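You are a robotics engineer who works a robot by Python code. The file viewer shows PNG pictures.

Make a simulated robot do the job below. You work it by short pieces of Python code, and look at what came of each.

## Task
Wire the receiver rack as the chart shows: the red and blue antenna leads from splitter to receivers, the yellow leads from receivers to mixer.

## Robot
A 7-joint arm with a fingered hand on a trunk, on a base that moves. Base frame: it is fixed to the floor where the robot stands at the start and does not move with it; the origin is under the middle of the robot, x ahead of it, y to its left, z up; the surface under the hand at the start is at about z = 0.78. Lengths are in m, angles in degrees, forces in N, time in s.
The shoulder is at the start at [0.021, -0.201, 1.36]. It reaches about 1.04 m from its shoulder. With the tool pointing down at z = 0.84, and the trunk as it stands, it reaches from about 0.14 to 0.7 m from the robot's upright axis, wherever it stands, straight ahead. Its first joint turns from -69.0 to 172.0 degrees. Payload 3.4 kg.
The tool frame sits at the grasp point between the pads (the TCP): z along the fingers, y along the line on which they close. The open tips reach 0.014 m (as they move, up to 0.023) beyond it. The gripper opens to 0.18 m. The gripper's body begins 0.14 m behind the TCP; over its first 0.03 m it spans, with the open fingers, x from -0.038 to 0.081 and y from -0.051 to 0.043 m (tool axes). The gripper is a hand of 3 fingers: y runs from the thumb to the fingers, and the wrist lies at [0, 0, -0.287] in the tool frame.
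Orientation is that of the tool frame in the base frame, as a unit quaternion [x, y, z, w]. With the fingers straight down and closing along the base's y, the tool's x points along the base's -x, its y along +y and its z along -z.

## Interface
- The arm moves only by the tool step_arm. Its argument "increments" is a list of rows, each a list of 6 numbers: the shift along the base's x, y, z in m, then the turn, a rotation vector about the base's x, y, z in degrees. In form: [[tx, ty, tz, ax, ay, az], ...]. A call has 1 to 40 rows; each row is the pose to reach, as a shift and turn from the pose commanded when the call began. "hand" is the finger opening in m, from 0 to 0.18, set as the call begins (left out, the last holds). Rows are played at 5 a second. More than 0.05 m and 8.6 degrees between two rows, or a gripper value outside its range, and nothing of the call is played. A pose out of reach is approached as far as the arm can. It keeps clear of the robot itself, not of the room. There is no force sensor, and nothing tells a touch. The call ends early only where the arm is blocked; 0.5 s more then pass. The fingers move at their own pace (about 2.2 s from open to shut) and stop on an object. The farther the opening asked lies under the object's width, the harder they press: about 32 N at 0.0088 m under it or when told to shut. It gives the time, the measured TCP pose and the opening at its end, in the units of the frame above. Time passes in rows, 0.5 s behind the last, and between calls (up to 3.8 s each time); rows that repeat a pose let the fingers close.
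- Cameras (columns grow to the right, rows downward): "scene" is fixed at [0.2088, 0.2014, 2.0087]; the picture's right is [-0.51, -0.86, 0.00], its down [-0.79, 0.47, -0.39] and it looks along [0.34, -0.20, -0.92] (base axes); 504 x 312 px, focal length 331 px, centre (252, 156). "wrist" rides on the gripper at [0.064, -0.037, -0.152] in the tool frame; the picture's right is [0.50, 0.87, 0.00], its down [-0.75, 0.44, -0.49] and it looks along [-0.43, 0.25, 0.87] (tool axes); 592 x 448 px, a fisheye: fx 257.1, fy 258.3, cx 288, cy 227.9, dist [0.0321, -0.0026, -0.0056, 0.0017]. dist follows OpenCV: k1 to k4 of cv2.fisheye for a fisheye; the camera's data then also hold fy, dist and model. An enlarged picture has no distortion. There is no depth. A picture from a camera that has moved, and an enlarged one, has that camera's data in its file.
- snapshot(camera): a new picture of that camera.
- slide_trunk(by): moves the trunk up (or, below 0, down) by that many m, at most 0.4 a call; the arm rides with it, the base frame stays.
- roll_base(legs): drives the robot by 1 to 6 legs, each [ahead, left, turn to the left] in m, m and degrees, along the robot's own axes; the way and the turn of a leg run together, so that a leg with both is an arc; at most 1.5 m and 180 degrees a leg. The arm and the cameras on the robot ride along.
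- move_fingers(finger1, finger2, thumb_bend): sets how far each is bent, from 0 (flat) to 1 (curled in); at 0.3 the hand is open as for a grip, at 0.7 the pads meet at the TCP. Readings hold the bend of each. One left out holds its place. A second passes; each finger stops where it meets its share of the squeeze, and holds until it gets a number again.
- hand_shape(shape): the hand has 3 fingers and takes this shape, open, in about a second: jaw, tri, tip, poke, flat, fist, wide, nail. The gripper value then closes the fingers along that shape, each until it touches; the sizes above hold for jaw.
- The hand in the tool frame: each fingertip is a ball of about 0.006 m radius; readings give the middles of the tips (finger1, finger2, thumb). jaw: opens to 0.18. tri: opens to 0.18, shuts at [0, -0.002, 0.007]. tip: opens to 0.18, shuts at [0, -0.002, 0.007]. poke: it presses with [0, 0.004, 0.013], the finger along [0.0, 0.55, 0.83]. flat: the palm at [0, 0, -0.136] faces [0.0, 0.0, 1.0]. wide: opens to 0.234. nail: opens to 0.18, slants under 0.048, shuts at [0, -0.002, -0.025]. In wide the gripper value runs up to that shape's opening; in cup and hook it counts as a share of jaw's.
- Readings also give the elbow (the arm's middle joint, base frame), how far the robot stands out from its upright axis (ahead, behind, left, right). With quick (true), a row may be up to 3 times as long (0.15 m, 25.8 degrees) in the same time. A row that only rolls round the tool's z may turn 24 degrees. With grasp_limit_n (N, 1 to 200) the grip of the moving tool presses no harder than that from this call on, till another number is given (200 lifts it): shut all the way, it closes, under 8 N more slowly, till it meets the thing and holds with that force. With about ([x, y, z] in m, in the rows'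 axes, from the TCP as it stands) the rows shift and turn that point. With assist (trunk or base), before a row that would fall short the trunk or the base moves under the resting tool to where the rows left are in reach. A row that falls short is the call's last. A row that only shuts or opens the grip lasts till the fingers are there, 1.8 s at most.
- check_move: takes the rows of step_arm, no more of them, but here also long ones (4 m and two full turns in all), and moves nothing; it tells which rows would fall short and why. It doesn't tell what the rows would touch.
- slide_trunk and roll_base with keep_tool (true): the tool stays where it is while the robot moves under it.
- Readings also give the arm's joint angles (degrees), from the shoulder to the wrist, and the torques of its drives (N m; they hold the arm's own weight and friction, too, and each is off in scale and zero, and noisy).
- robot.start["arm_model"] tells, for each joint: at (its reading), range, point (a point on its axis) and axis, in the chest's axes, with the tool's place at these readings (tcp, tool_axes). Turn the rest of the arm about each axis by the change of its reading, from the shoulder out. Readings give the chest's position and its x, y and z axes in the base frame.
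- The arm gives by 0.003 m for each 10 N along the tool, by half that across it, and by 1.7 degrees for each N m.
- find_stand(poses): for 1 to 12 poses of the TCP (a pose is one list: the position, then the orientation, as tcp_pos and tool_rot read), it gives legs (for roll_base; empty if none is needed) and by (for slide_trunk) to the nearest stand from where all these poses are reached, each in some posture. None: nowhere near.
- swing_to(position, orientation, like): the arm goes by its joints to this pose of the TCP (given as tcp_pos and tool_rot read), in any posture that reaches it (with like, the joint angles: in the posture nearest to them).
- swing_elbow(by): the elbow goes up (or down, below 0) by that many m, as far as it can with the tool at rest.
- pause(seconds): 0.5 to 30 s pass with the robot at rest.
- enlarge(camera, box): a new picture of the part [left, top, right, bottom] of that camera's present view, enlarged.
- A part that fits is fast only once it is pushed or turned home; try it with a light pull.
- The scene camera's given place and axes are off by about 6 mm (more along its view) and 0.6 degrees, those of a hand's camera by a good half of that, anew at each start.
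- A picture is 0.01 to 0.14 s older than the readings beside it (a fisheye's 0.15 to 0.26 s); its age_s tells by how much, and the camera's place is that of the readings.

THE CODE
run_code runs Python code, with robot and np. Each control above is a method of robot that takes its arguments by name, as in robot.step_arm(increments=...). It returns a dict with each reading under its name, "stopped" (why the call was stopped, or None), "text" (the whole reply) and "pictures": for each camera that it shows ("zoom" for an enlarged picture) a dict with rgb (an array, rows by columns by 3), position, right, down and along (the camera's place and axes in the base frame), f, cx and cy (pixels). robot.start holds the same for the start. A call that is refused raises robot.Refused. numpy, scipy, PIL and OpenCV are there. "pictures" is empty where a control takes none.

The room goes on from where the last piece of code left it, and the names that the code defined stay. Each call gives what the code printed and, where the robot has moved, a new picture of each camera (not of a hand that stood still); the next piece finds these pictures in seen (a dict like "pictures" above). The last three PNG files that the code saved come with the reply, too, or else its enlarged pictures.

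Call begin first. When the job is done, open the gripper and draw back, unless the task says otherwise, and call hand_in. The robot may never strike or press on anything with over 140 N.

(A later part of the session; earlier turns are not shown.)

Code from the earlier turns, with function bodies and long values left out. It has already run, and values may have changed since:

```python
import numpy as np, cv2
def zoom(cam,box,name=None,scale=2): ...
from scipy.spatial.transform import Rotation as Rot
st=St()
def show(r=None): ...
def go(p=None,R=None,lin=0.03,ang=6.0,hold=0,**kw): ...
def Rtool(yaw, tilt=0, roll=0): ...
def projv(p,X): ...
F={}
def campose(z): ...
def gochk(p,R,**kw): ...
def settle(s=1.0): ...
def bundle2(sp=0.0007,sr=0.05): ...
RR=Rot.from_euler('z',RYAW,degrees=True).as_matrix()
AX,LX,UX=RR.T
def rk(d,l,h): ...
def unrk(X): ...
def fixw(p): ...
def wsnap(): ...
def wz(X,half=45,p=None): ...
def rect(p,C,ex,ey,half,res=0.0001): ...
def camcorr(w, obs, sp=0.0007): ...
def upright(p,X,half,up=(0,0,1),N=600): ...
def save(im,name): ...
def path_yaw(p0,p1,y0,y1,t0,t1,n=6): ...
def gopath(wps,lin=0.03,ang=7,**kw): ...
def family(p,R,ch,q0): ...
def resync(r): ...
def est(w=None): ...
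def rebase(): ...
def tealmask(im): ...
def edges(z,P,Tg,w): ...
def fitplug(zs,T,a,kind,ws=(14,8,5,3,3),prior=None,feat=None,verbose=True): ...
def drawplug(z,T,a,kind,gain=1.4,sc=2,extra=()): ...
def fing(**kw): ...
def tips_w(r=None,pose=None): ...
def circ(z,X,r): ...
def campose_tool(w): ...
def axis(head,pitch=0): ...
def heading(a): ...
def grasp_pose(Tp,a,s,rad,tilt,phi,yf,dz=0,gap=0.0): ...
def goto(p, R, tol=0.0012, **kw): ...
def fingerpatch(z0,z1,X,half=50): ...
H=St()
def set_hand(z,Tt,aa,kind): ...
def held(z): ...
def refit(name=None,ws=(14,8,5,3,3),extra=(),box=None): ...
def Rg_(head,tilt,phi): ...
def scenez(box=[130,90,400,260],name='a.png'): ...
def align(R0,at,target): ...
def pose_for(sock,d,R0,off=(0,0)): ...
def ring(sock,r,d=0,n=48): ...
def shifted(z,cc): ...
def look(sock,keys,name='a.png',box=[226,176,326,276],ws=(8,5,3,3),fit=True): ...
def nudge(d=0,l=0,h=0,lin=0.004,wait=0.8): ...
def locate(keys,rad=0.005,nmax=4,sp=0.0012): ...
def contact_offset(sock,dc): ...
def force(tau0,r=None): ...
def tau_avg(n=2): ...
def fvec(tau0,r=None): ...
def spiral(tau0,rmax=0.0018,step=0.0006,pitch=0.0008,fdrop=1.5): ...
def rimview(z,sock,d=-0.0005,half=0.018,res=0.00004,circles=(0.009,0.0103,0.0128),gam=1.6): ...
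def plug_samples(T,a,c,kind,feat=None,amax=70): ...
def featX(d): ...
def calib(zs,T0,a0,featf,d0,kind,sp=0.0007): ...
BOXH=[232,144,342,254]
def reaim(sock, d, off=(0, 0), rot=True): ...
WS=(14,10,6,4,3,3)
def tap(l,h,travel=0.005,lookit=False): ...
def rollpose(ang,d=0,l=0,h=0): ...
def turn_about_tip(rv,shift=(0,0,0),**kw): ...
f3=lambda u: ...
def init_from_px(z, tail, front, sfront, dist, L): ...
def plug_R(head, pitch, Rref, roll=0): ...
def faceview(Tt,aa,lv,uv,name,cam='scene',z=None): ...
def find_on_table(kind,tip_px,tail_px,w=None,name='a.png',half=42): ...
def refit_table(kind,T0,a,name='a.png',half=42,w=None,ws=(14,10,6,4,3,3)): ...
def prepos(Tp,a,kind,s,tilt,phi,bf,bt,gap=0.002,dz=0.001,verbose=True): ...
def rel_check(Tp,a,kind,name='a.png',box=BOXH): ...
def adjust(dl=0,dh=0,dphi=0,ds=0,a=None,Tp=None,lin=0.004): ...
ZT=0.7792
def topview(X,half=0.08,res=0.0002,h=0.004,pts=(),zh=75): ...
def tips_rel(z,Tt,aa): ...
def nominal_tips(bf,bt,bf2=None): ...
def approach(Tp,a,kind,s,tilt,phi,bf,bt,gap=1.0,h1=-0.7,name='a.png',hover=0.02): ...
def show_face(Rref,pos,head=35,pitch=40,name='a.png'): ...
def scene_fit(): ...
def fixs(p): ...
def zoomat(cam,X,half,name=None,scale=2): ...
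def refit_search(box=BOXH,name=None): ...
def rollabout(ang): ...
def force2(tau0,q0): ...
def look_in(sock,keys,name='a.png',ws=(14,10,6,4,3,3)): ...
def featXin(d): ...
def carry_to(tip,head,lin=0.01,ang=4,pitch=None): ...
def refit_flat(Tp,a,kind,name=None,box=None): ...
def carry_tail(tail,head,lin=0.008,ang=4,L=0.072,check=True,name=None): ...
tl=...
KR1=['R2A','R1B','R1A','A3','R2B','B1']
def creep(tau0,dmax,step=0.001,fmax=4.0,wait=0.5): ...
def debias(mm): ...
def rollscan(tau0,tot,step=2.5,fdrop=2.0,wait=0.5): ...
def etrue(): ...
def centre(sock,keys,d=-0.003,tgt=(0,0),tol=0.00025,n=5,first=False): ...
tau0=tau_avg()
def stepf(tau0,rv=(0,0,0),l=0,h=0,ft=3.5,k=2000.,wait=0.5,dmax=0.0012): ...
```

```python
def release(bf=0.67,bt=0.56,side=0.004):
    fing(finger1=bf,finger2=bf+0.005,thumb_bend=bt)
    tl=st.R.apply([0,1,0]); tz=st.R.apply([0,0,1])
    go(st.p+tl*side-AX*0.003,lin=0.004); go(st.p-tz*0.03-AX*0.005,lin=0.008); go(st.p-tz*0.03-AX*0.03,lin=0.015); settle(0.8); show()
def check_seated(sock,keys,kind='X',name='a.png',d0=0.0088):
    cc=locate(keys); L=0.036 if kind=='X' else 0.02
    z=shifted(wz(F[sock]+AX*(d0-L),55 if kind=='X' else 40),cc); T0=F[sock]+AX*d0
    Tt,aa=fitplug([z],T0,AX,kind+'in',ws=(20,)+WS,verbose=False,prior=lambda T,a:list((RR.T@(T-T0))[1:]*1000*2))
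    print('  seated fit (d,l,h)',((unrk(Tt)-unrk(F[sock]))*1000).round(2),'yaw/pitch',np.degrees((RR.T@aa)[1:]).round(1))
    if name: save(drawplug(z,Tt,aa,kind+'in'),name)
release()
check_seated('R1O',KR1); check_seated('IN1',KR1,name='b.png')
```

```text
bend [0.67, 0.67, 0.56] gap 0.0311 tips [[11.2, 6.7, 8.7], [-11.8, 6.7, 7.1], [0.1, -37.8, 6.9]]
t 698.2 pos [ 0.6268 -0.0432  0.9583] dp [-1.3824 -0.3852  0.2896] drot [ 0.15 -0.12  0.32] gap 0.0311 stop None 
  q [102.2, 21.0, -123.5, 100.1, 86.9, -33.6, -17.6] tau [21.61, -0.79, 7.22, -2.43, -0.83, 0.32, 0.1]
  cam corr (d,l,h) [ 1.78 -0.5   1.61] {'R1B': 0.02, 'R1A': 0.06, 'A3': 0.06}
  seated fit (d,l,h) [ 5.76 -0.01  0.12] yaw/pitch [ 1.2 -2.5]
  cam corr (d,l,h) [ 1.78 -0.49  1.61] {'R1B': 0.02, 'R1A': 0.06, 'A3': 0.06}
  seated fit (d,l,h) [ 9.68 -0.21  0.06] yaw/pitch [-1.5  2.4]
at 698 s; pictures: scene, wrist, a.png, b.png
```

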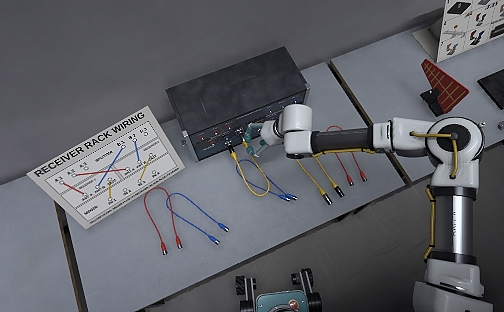

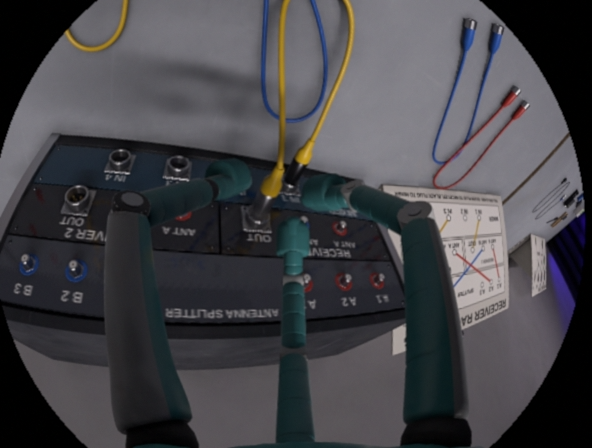

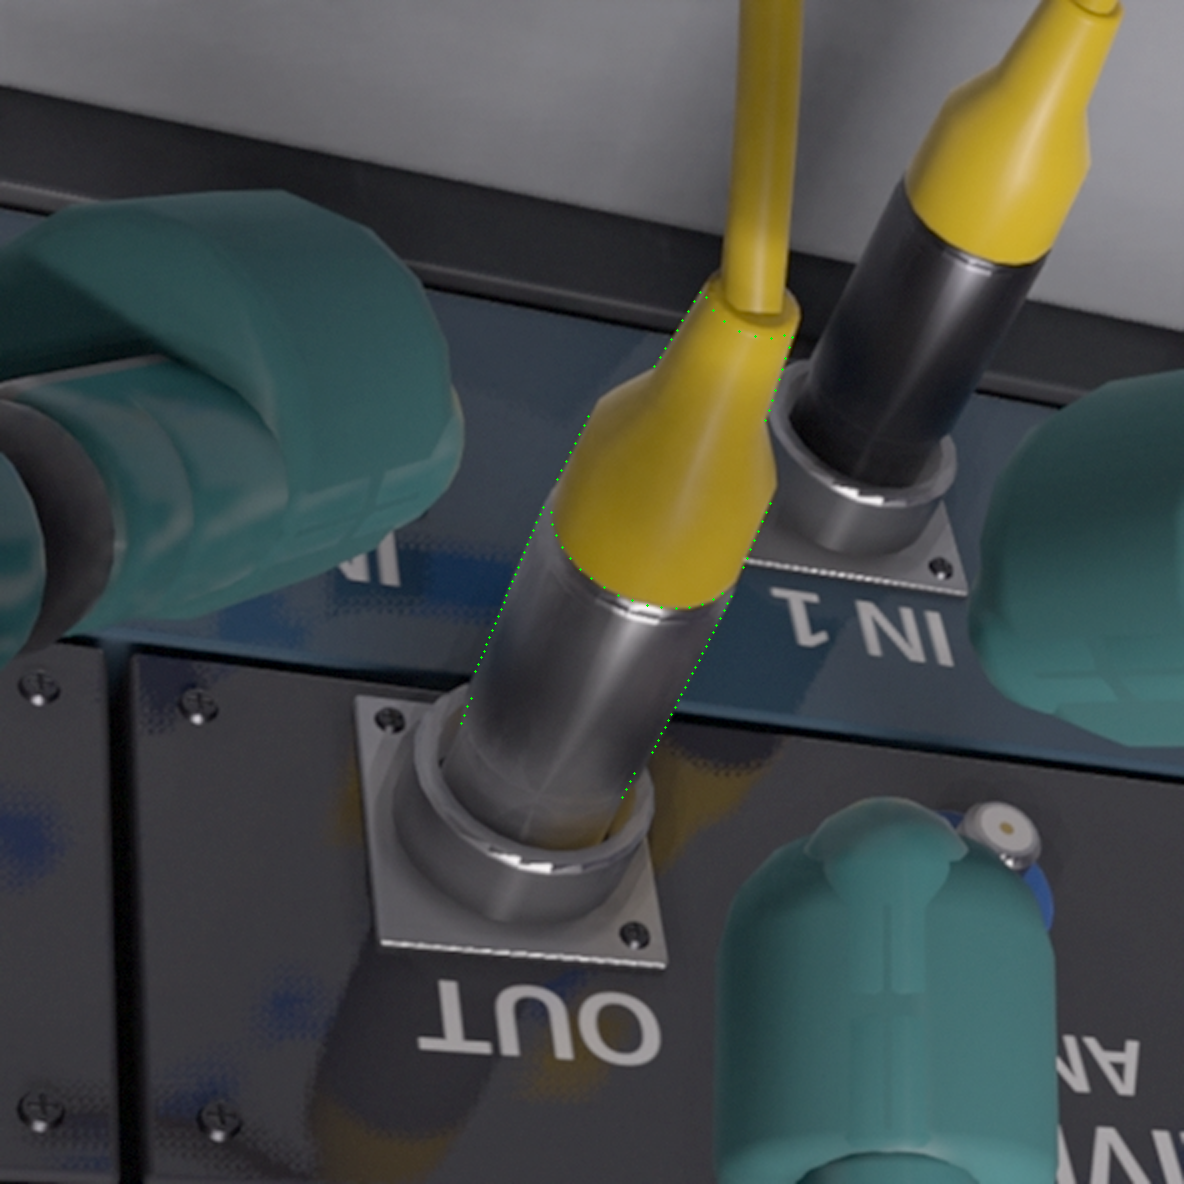

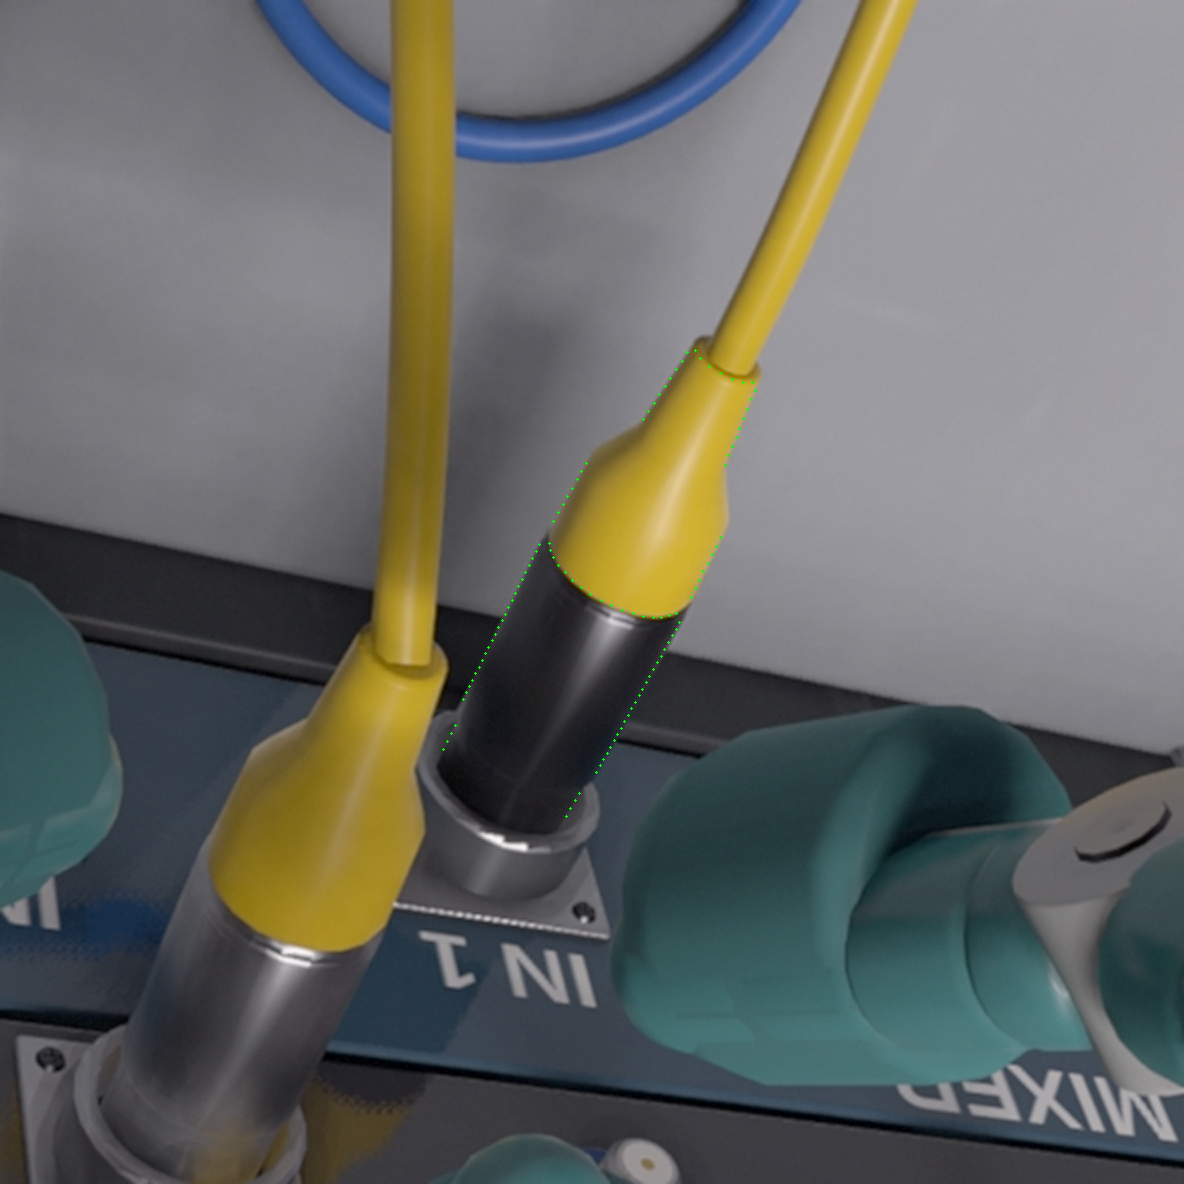

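```python
def check_seated(sock,keys,kind='X',name='a.png',d0=0.008,wang=300):
    cc=locate(keys); L=0.036 if kind=='X' else 0.02
    z=shifted(wz(F[sock]+AX*(d0-L),55 if kind=='X' else 40),cc); T0=F[sock]+AX*d0
    Tt,aa=fitplug([z],T0,AX,kind+'in',ws=(20,)+WS,verbose=False,prior=lambda T,a:list((RR.T@(T-T0))[1:]*1000*[3,30])+list((RR.T@a)[1:]*[wang/3,wang*10]))
    print('  seated fit (d,l,h)',((unrk(Tt)-unrk(F[sock]))*1000).round(2),'yaw/pitch',np.degrees((RR.T@aa)[1:]).round(1))
    if name: save(drawplug(z,Tt,aa,kind+'in'),name)
check_seated('R1O',KR1); check_seated('IN1',KR1,name=None)
scenez([170,120,340,240],'b.png')
```

```text
cam corr (d,l,h) [ 1.79 -0.49  1.61] {'R1B': 0.02, 'R1A': 0.06, 'A3': 0.06}
  seated fit (d,l,h) [8.09 0.07 0.01] yaw/pitch [ 0. -0.]
  cam corr (d,l,h) [ 1.78 -0.5   1.61] {'R1B': 0.02, 'R1A': 0.06, 'A3': 0.06}
  seated fit (d,l,h) [ 8.14 -0.11 -0.  ] yaw/pitch [-0.1  0. ]
at 698 s; pictures: a.png, b.png
```

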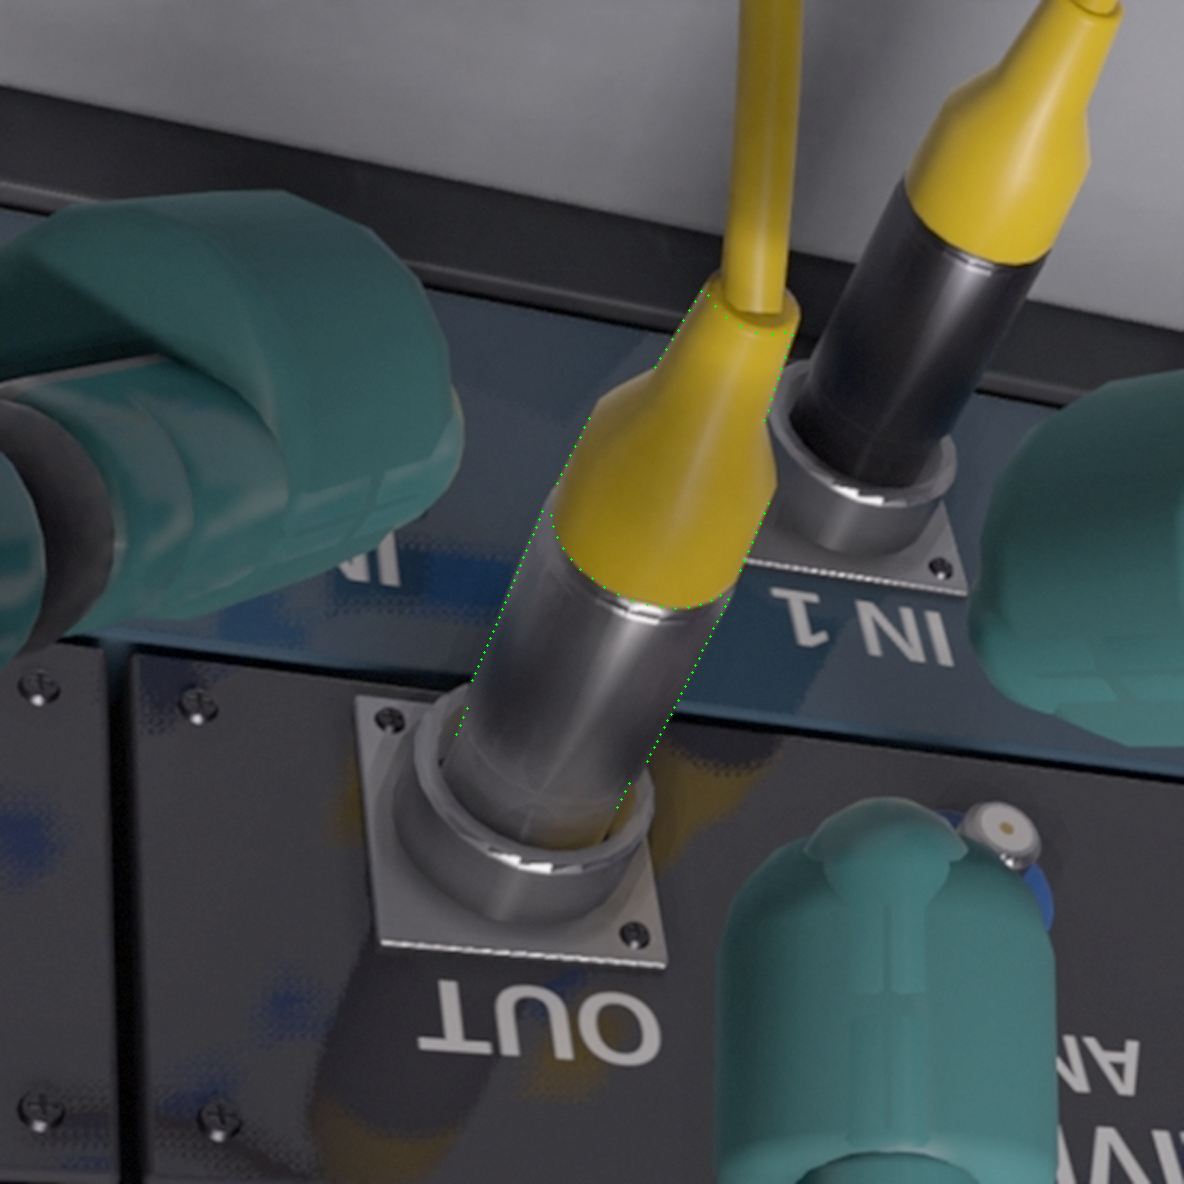

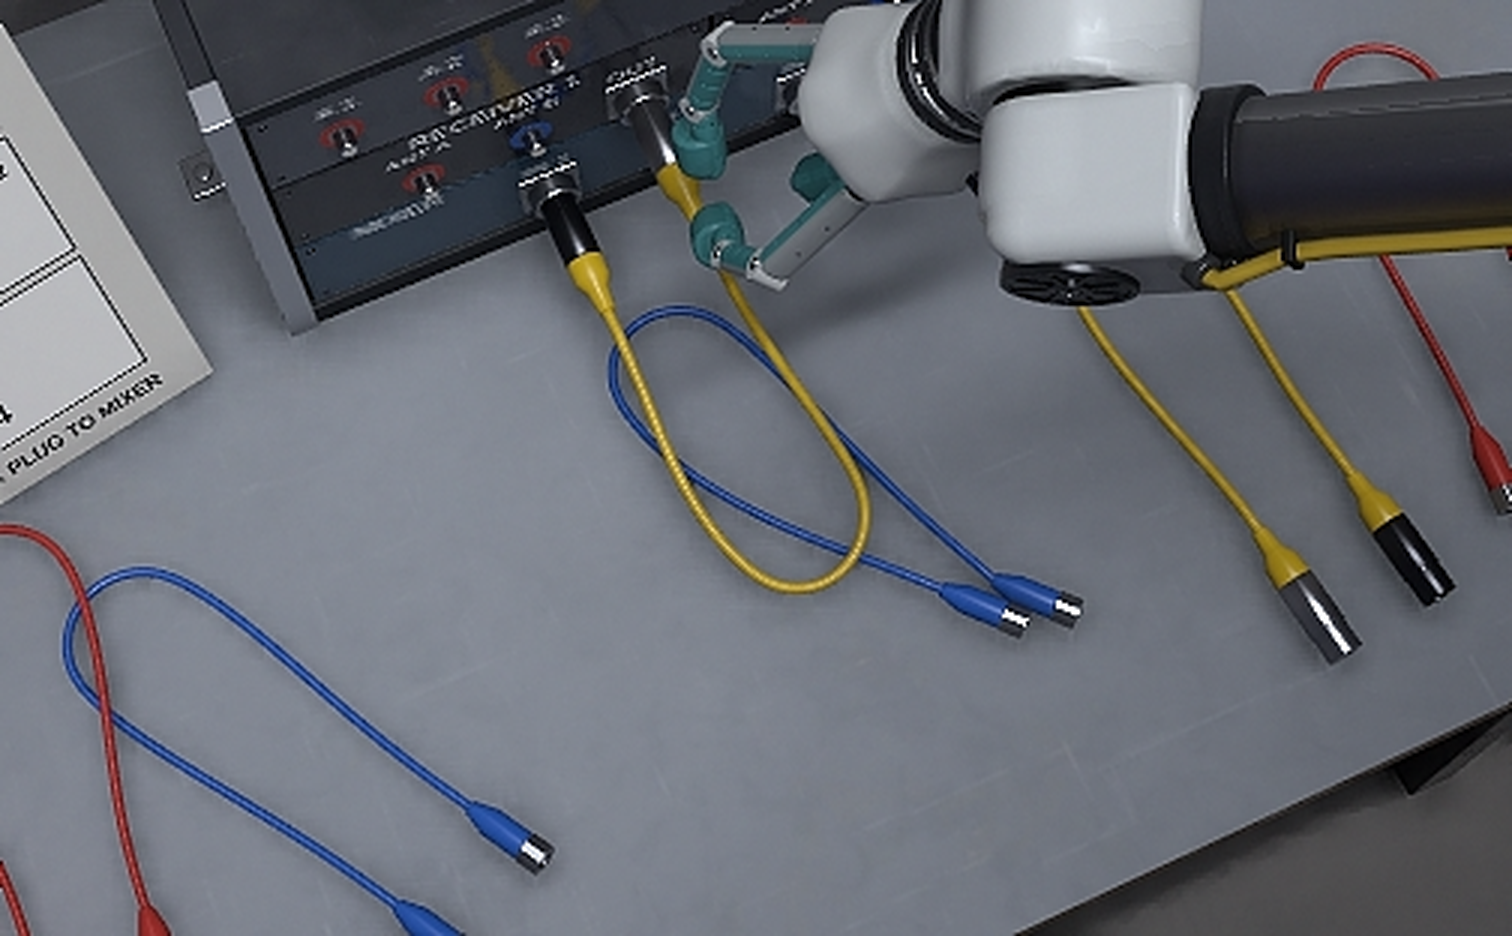

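```python
BOOT={'X':[(43.3,9.2),(54,8.9),(59.5,5.5),(72,4.2)],'F':[(12,7.0),(32,7.0),(44,3.6)]}
H.col='y'
def colmask(im,col):
    im=cv2.GaussianBlur(im.astype(np.float32),(0,0),1.5); R_,G_,B_=im[...,0],im[...,1],im[...,2]; s=im.max(2)+10
    if col=='y': return ((np.minimum(R_,G_*1.25)-B_)/s>0.35)
    if col=='b': return ((B_-np.maximum(R_,G_))/s>0.25)
    return ((R_-np.maximum(G_,B_))/s>0.3)
def silh(z,T,a,kind):
    b1=np.cross([0.01,0,1],a); b1/=np.linalg.norm(b1); b2=np.cross(a,b1); th=np.linspace(0,2*np.pi,24,endpoint=False)
    rings=[projv(z,T-a*s/1000+r/1000*(np.outer(np.cos(th),b1)+np.outer(np.sin(th),b2))) for s,r in BOOT[kind[0]]]
    m=np.zeros(z['rgb'].shape[:2],np.uint8)
    for r0,r1 in zip(rings[:-1],rings[1:]): cv2.fillConvexPoly(m,cv2.convexHull(np.vstack([r0,r1]).round().astype(np.int32)),1)
    return m
def coarse(z,T,a,kind,col,maxpx=70,angs=(-12,-6,0,6,12)):
    M=colmask(z['rgb'],col).astype(np.float32); M=np.pad(M-0.35,maxpx); c,Rc=campose(z); best=None
    mid=T-a*BOOT[kind[0]][1][0]/1000; v=(mid-c)/np.linalg.norm(mid-c)
    for an in angs:
        dR=Rot.from_rotvec(v*np.radians(an)); T1=mid+dR.apply(T-mid); a1=dR.apply(a); S=silh(z,T1,a1,kind)
        K=S.astype(np.float32)*1.5-0.5*cv2.dilate(S,np.ones((21,21),np.uint8))
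        r=cv2.matchTemplate(M,K.astype(np.float32),cv2.TM_CCORR); j,i=np.unravel_index(r.argmax(),r.shape)
        if best is None or r[j,i]>best[0]: best=(r[j,i],T1+(Rc[:,0]*(i-maxpx)+Rc[:,1]*(j-maxpx))*((mid-c)@Rc[:,2])/z['f'],a1)
    return best[1],best[2]
def fitscore(z,T,a,kind):
    P=plug_samples(T,a,z['position'],kind); E,nn,wt=edges(z,P[0],P[1],3); r=np.abs(((projv(z,P[0])-E)*nn).sum(1)); return (wt*(r<1)).sum()
def robust(z,T0,a0,kind,col,wray=0.5,prior=None):
    v=(T0-z['position'])/np.linalg.norm(T0-z['position']); pr=prior or (lambda T,a:[(T-T0)@v*1000*wray]); out=[]
    for (T,a),ws in [((T0,a0),(8,5,3,3)),((T0,a0),(20,)+WS),(coarse(z,T0,a0,kind,col),WS)]:
        T,a=fitplug([z],T,a,kind,ws=ws,verbose=False,prior=pr); out.append((fitscore(z,T,a,kind),T,a))
    return max(out,key=lambda o:o[0])
def look(sock,keys,name='a.png',box=None,ws=None,fit=True,inside=False,wray=0.5):
    cc=locate(keys); z=shifted(fixw(zoom('wrist',BOXH)),cc); Tt,aa=held(z); o=H.T.copy(); oa=H.a.copy(); k=H.kind+('in' if inside else ''); sc=0
    if fit: sc,Tt,aa=robust(z,Tt,aa,k,H.col,wray); set_hand(z,Tt,aa,H.kind)
    H.e=unrk(Tt)-unrk(F[sock]); H.al=RR.T@aa; H.z=z
    print('  true (d,l,h)',(etrue()*1000).round(2),'yaw %.1f pitch %.1f'%tuple(np.degrees(H.al[1:])),'| shift',(RR.T@campose(z)[1]@(H.T-o)*1000).round(2),'turn %.1f score %.0f'%(np.degrees(np.linalg.norm(H.a-oa)),sc))
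    ex=ring(sock,0.0103)+ring(sock,0.0128) if H.kind=='X' else ring(sock,0.003,n=20)+ring(sock,0.0047,0.001,n=30)
    if name: save(drawplug(z,Tt,aa,k,extra=ex),name)
    return H.e
def refit_search(box=None,name=None,wray=0.3):
    z=fixw(zoom('wrist',box or BOXH)); T0,a0=held(z); s,Tt,aa=robust(z,T0,a0,H.kind,H.col,wray); o=H.Tt.copy(); oa=H.at.copy(); set_hand(z,Tt,aa,H.kind)
    print('  score %.0f in tool: tip'%s,(H.Tt*1000).round(1),'axis',H.at.round(3),'moved',((H.Tt-o)*1000).round(1),'turned %.1f'%np.degrees(np.arccos(min(1,H.at@oa))))
    if name: save(drawplug(z,Tt,aa,H.kind),name)
    return z,Tt,aa
fing(finger1=0.62,finger2=0.62,thumb_bend=0.52)
r=gopath([(np.array([0.57,-0.1,0.97]),Rtool(-8,15))]+path_yaw([0.57,-0.1,0.97],[0.37,-0.265,0.88],-8,-180,15,15,n=10),ang=8); settle(0.8); show(); rebase()
if r: save(topview([0.37,-0.26,ZT],half=0.1,res=0.00025,zh=100),'a.png')
```

```text
bend [0.62, 0.62, 0.52] gap 0.047 tips [[20.6, 11.1, 8.0], [-21.6, 12.5, 7.2], [-0.1, -47.1, 8.0]]
t 707.0 pos [ 0.3707 -0.265   0.8792] dp [ 0.7  0.  -0.8] drot [ 0.19 -0.07  0.55] gap 0.047 stop None 
  q [96.5, 40.1, -122.9, 104.3, 96.9, -72.9, 124.4] tau [19.79, -0.8, 6.91, -0.77, -0.7, -0.06, 0.05]
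at 707 s; pictures: scene, wrist, a.png
```

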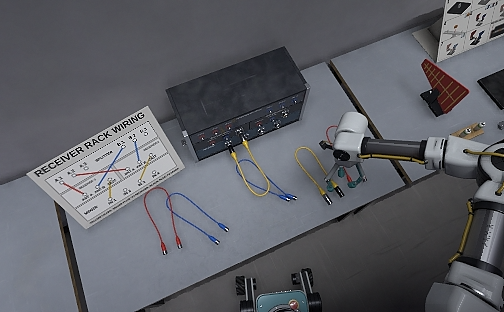

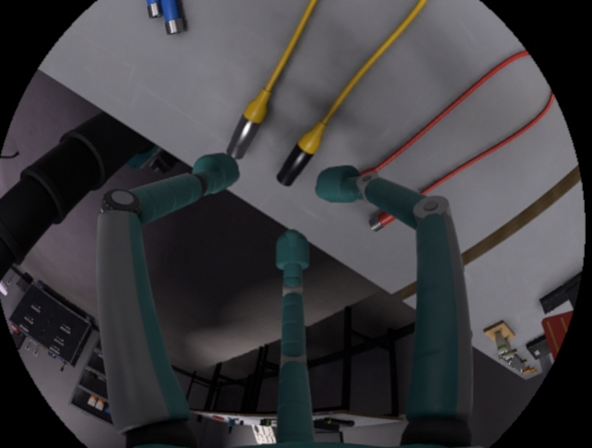

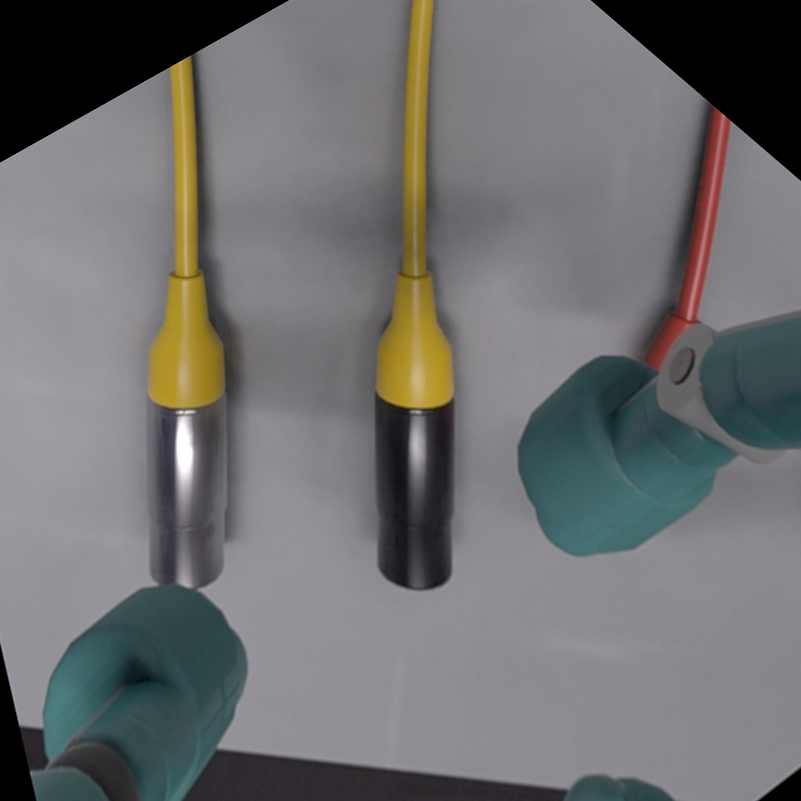

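```python
Tp,a=refit_table('X',np.array([0.329,-0.2638,ZT+0.0093]),axis(-179),name=None,ws=(30,20,14,10,6,4,3,3))
fing(finger1=0.67,finger2=0.67,thumb_bend=0.585)
Tp,a=approach(Tp,a,'X',s=31,tilt=20,phi=6,bf=0.67,bt=0.585,h1=0.8,name=None); show()
Tp,a=refit_flat(Tp,a,'X','a.png')
```

```text
fit tip [ 0.3311 -0.2628  0.7882] head -180.0 pitch 0.2 n 144 med 0.2 sd [0.18 0.06 0.24 0.03 0.11]
bend [0.67, 0.67, 0.58] gap 0.0275 tips [[9.8, 6.8, 7.8], [-12.3, 6.4, 6.8], [0.6, -33.7, 8.0]]
fit tip [ 0.3321 -0.2643  0.788 ] head -179.8 pitch -0.2 n 141 med 0.34 sd [0.15 0.05 0.14 0.03 0.07]
  tips (s,l,h) [[43.1, 19.7, 2.9], [21.6, 18.8, 10.8], [32.4, -20.0, 2.6]] head -179.8 z 0.7886
  tips (s,l,h) [[42.0, 16.3, 1.0], [20.5, 15.5, 8.8], [31.3, -23.4, 0.7]] head -179.8 z 0.7887
t 713.1 pos [ 0.3652 -0.2712  0.7985] dp [ 0.9108  1.0019 -1.4639] drot [-0.16  0.3  -0.18] gap 0.0271 stop None 
  q [87.3, 32.4, -124.6, 94.6, 91.9, -73.9, 127.7] tau [20.99, -0.92, 6.28, -0.28, -0.65, -0.2, 0.09]
fit tip [ 0.3323 -0.2646  0.7887] head -179.8 pitch -0.3 n 131 med 0.26 sd [0.19 0.06 0.14 0.03 0.07]
[[40.3, 16.5, 0.9], [19.9, 15.2, 9.5], [31.6, -24.1, -0.4]]
at 713 s; pictures: scene, wrist, a.png
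```

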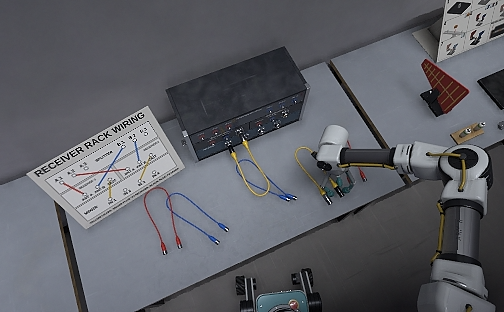

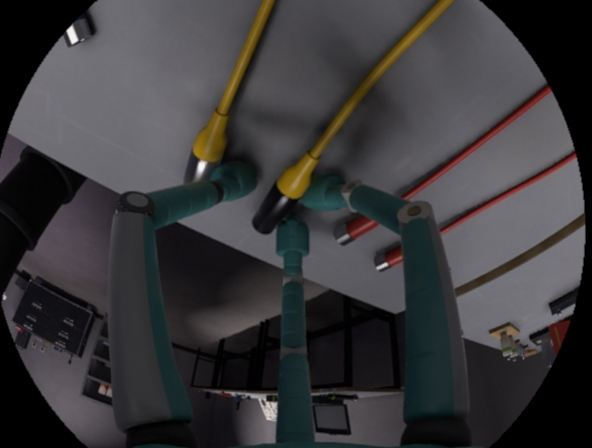

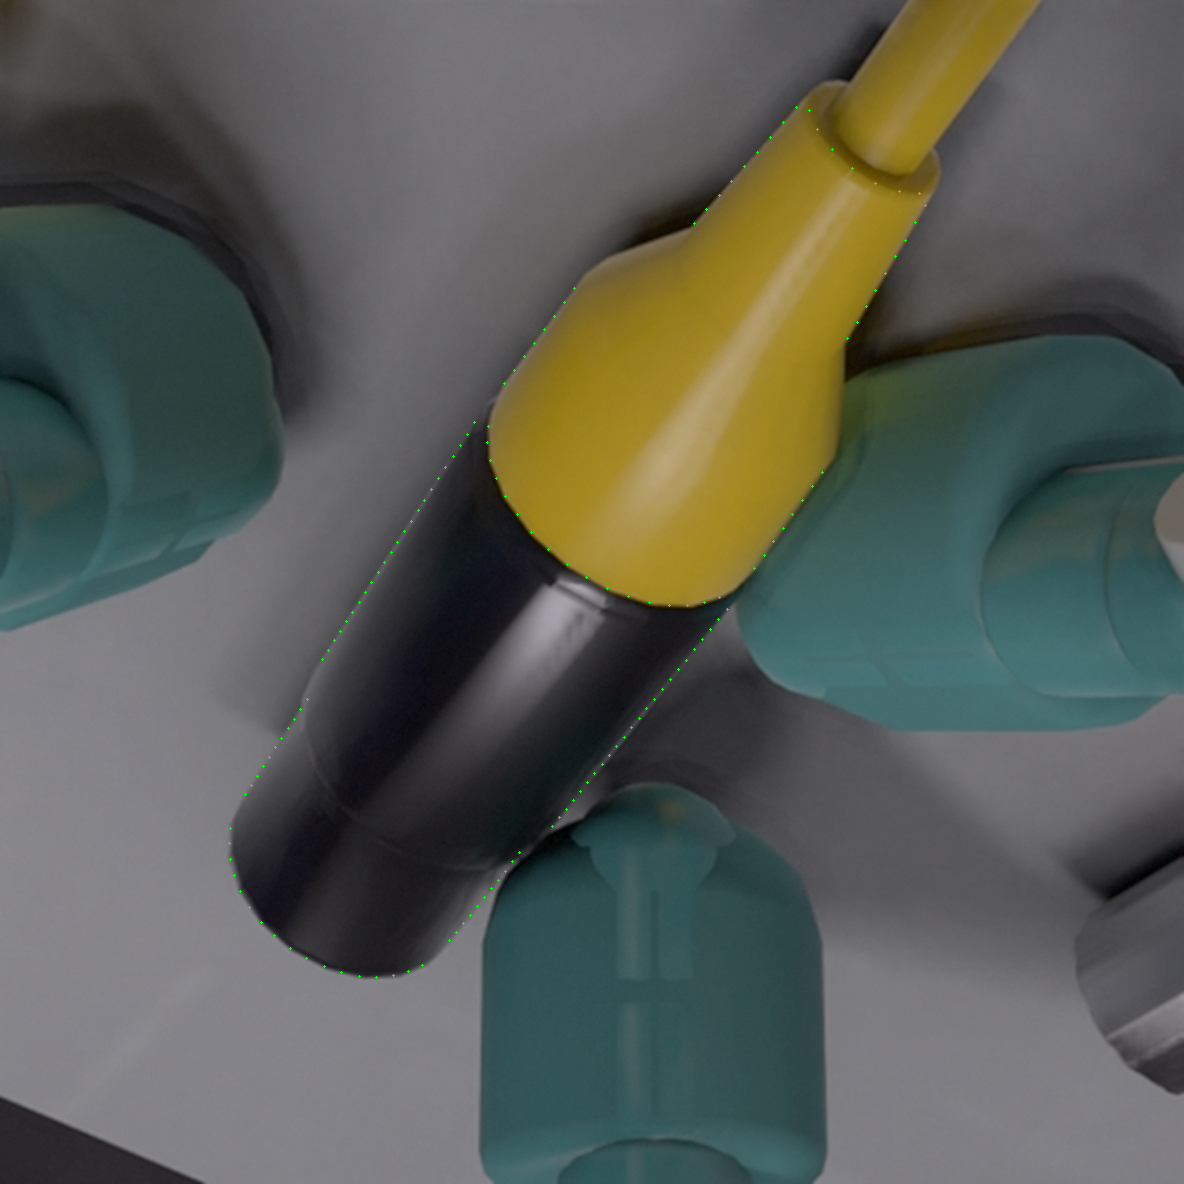

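```python
def close_spread(b1=0.63,bf=0.685,bt=0.72):
    fing(thumb_bend=b1); fing(finger1=bf,finger2=bf,thumb_bend=bt)
    for i in range(6):
        o=st.r['fingertips']; settle(0.6)
        if st.r['fingertips']==o: break
    print('  settled after',i,st.r['bend'],(np.array(st.r['fingertips'])*1000).round(1).tolist())
H.col='y'
close_spread(); refit_search()
go(st.p+[0,0,0.008],lin=0.003); settle(0.6); z,Tt,aa=refit_search(name='a.png'); print(tips_rel(z,Tt,aa).round(1))
for tl,hd in [([0.405,-0.27,0.84],-175),([0.42,-0.29,0.88],-145),([0.46,-0.31,0.90],-110)]:
    if not carry_tail(tl,hd,name='a.png'): break
scenez([190,100,420,240],'b.png')
```

```text
bend [0.67, 0.67, 0.63] gap 0.0158 tips [[11.5, 5.6, 7.5], [-11.8, 6.7, 7.3], [-0.2, -21.9, 7.1]]
bend [0.68, 0.68, 0.66] gap 0.0127 tips [[9.4, 5.4, 8.3], [-8.9, 6.1, 8.6], [-0.8, -21.2, 9.6]]
  settled after 5 [0.68, 0.68, 0.66] [[10.0, 3.9, 7.0], [-10.0, 6.5, 7.0], [0.0, -19.6, 9.8]]
  score 81 in tool: tip [-27.6  -5.5  21.4] axis [-0.922  0.047  0.385] moved [0.6 4.2 0.4] turned 3.4
  score 80 in tool: tip [-27.5  -6.4  22.6] axis [-0.909  0.031  0.416] moved [ 0.1 -0.9  1.1] turned 2.1
[[ 40.1  11.9   1.4]
 [ 21.7  12.4   8.3]
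 [ 31.1 -12.3  -1.6]]
  score 76 in tool: tip [-27.4  -6.3  22.8] axis [-0.907  0.035  0.419] moved [0.1 0.1 0.2] turned 0.3
  bend [0.68, 0.68, 0.66] 0.0114 q [  92.   35. -123.   98.   93.  -78.  126.]
  score 81 in tool: tip [-28.1  -6.6  23.3] axis [-0.912  0.022  0.409] moved [-0.7 -0.3  0.5] turned 1.0
  bend [0.68, 0.68, 0.66] 0.0114 q [  97.   36. -126.  103.   85.  -78.  102.]
  score 85 in tool: tip [-27.6  -6.7  23.1] axis [-0.908  0.024  0.418] moved [ 0.4 -0.1 -0.3] turned 0.6
  bend [0.68, 0.68, 0.66] 0.0114 q [ 100.   37. -126.  104.   74.  -74.   69.]
at 730 s; pictures: scene, wrist, a.png, b.png
```

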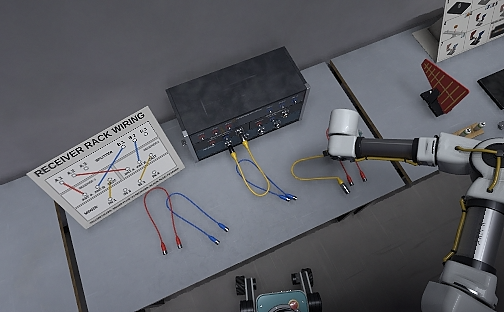

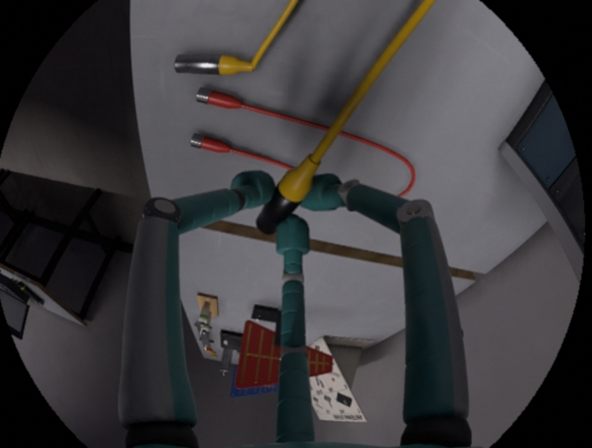

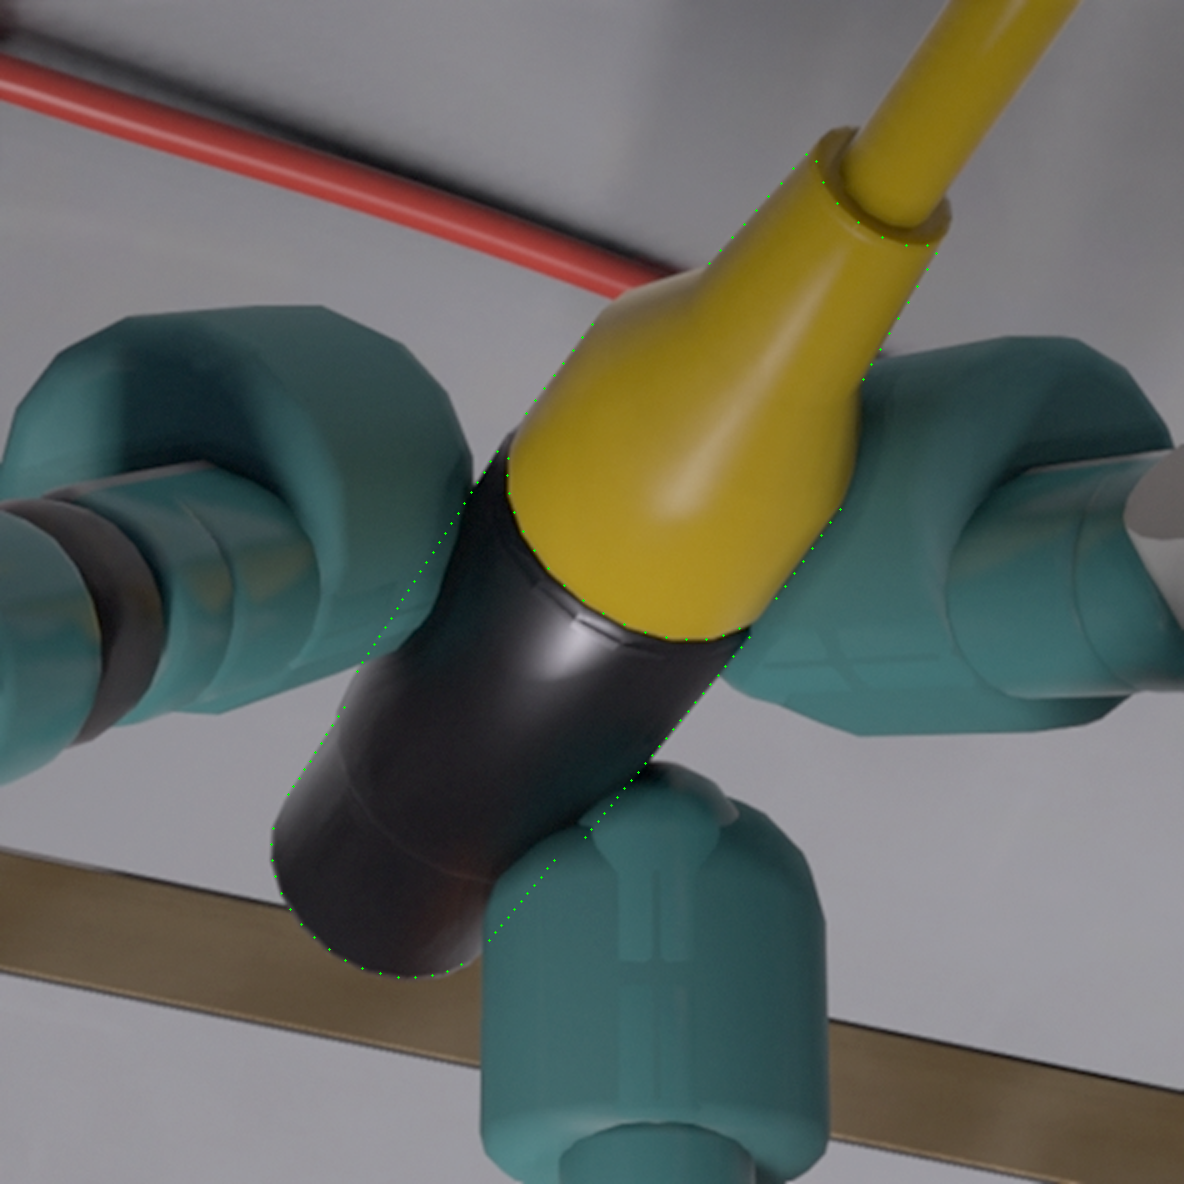

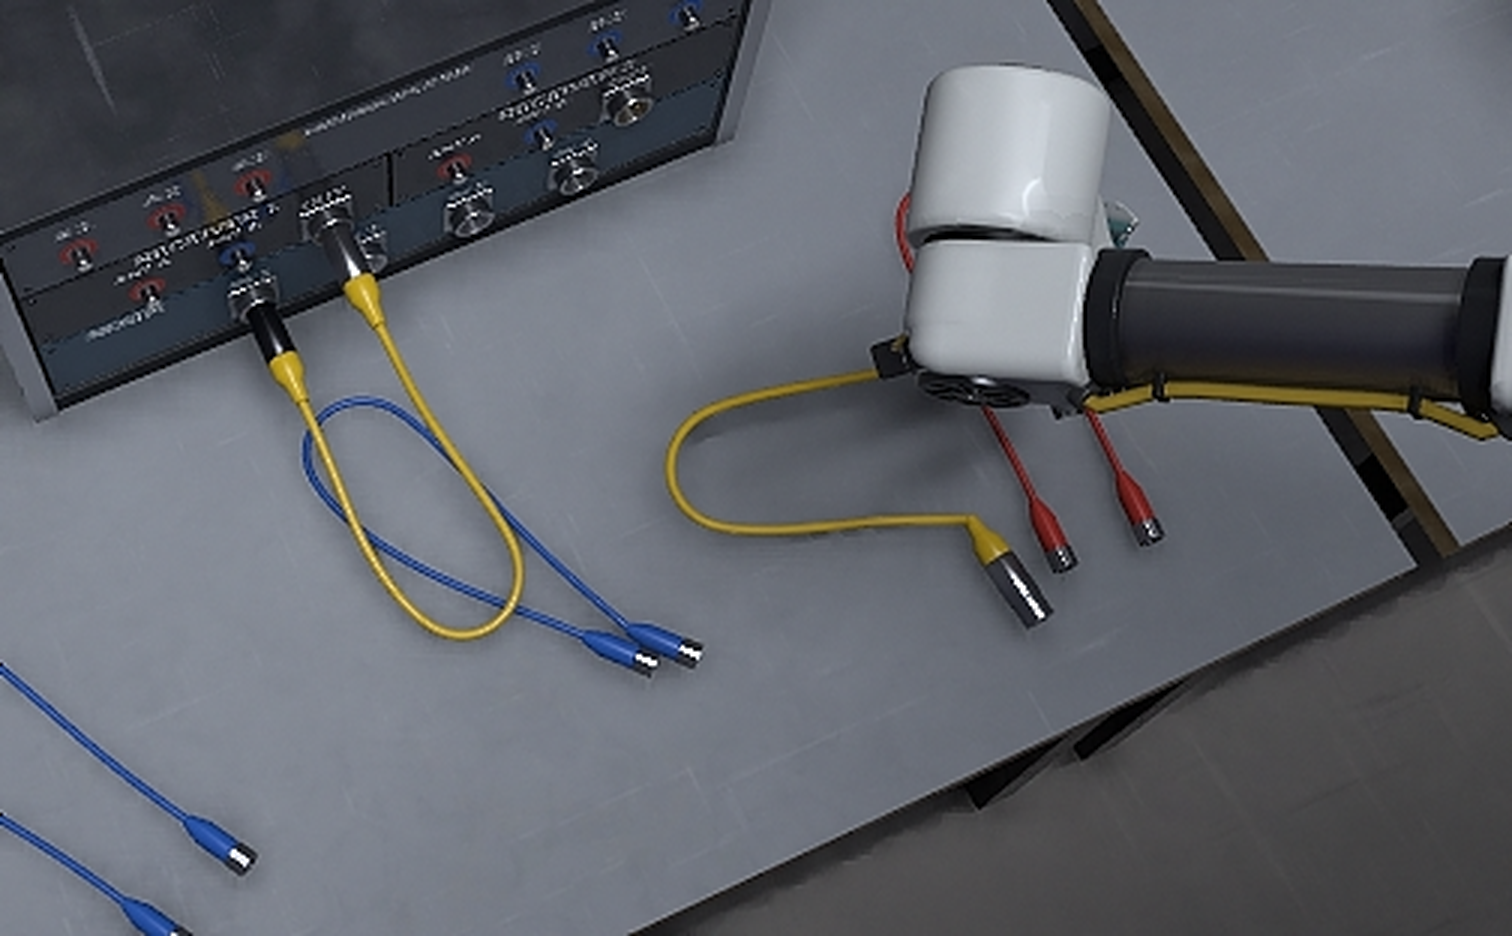

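```python
for tl,hd in [([0.52,-0.28,0.92],-95),([0.57,-0.23,0.93],-65),([0.585,-0.17,0.92],-35),([0.585,-0.125,0.89],-8)]:
    if not carry_tail(tl,hd,name=None): break
scenez([190,100,420,240],'b.png')
```

```text
score 86 in tool: tip [-27.7  -6.7  23. ] axis [-0.909  0.025  0.417] moved [-0.1  0.  -0. ] turned 0.1
  bend [0.68, 0.68, 0.66] 0.0114 q [  99.   31. -124.   98.   75.  -72.   55.]
  score 83 in tool: tip [-27.6  -6.7  23. ] axis [-0.907  0.025  0.42 ] moved [ 0.1 -0.1 -0.1] turned 0.2
  bend [0.68, 0.68, 0.66] 0.0113 q [  98.   26. -121.   96.   71.  -65.   30.]
  score 71 in tool: tip [-28.   -6.9  23.4] axis [-0.909  0.019  0.417] moved [-0.4 -0.1  0.4] turned 0.4
  bend [0.68, 0.68, 0.66] 0.0113 q [  97.   25. -121.   98.   68.  -55.    7.]
  score 69 in tool: tip [-28.   -6.9  24. ] axis [-0.905  0.014  0.425] moved [-0.  -0.1  0.6] turned 0.6
  bend [0.68, 0.68, 0.66] 0.0113 q [  95.   23. -122.   97.   70.  -45.  -18.]
at 743 s; pictures: scene, wrist, b.png
```

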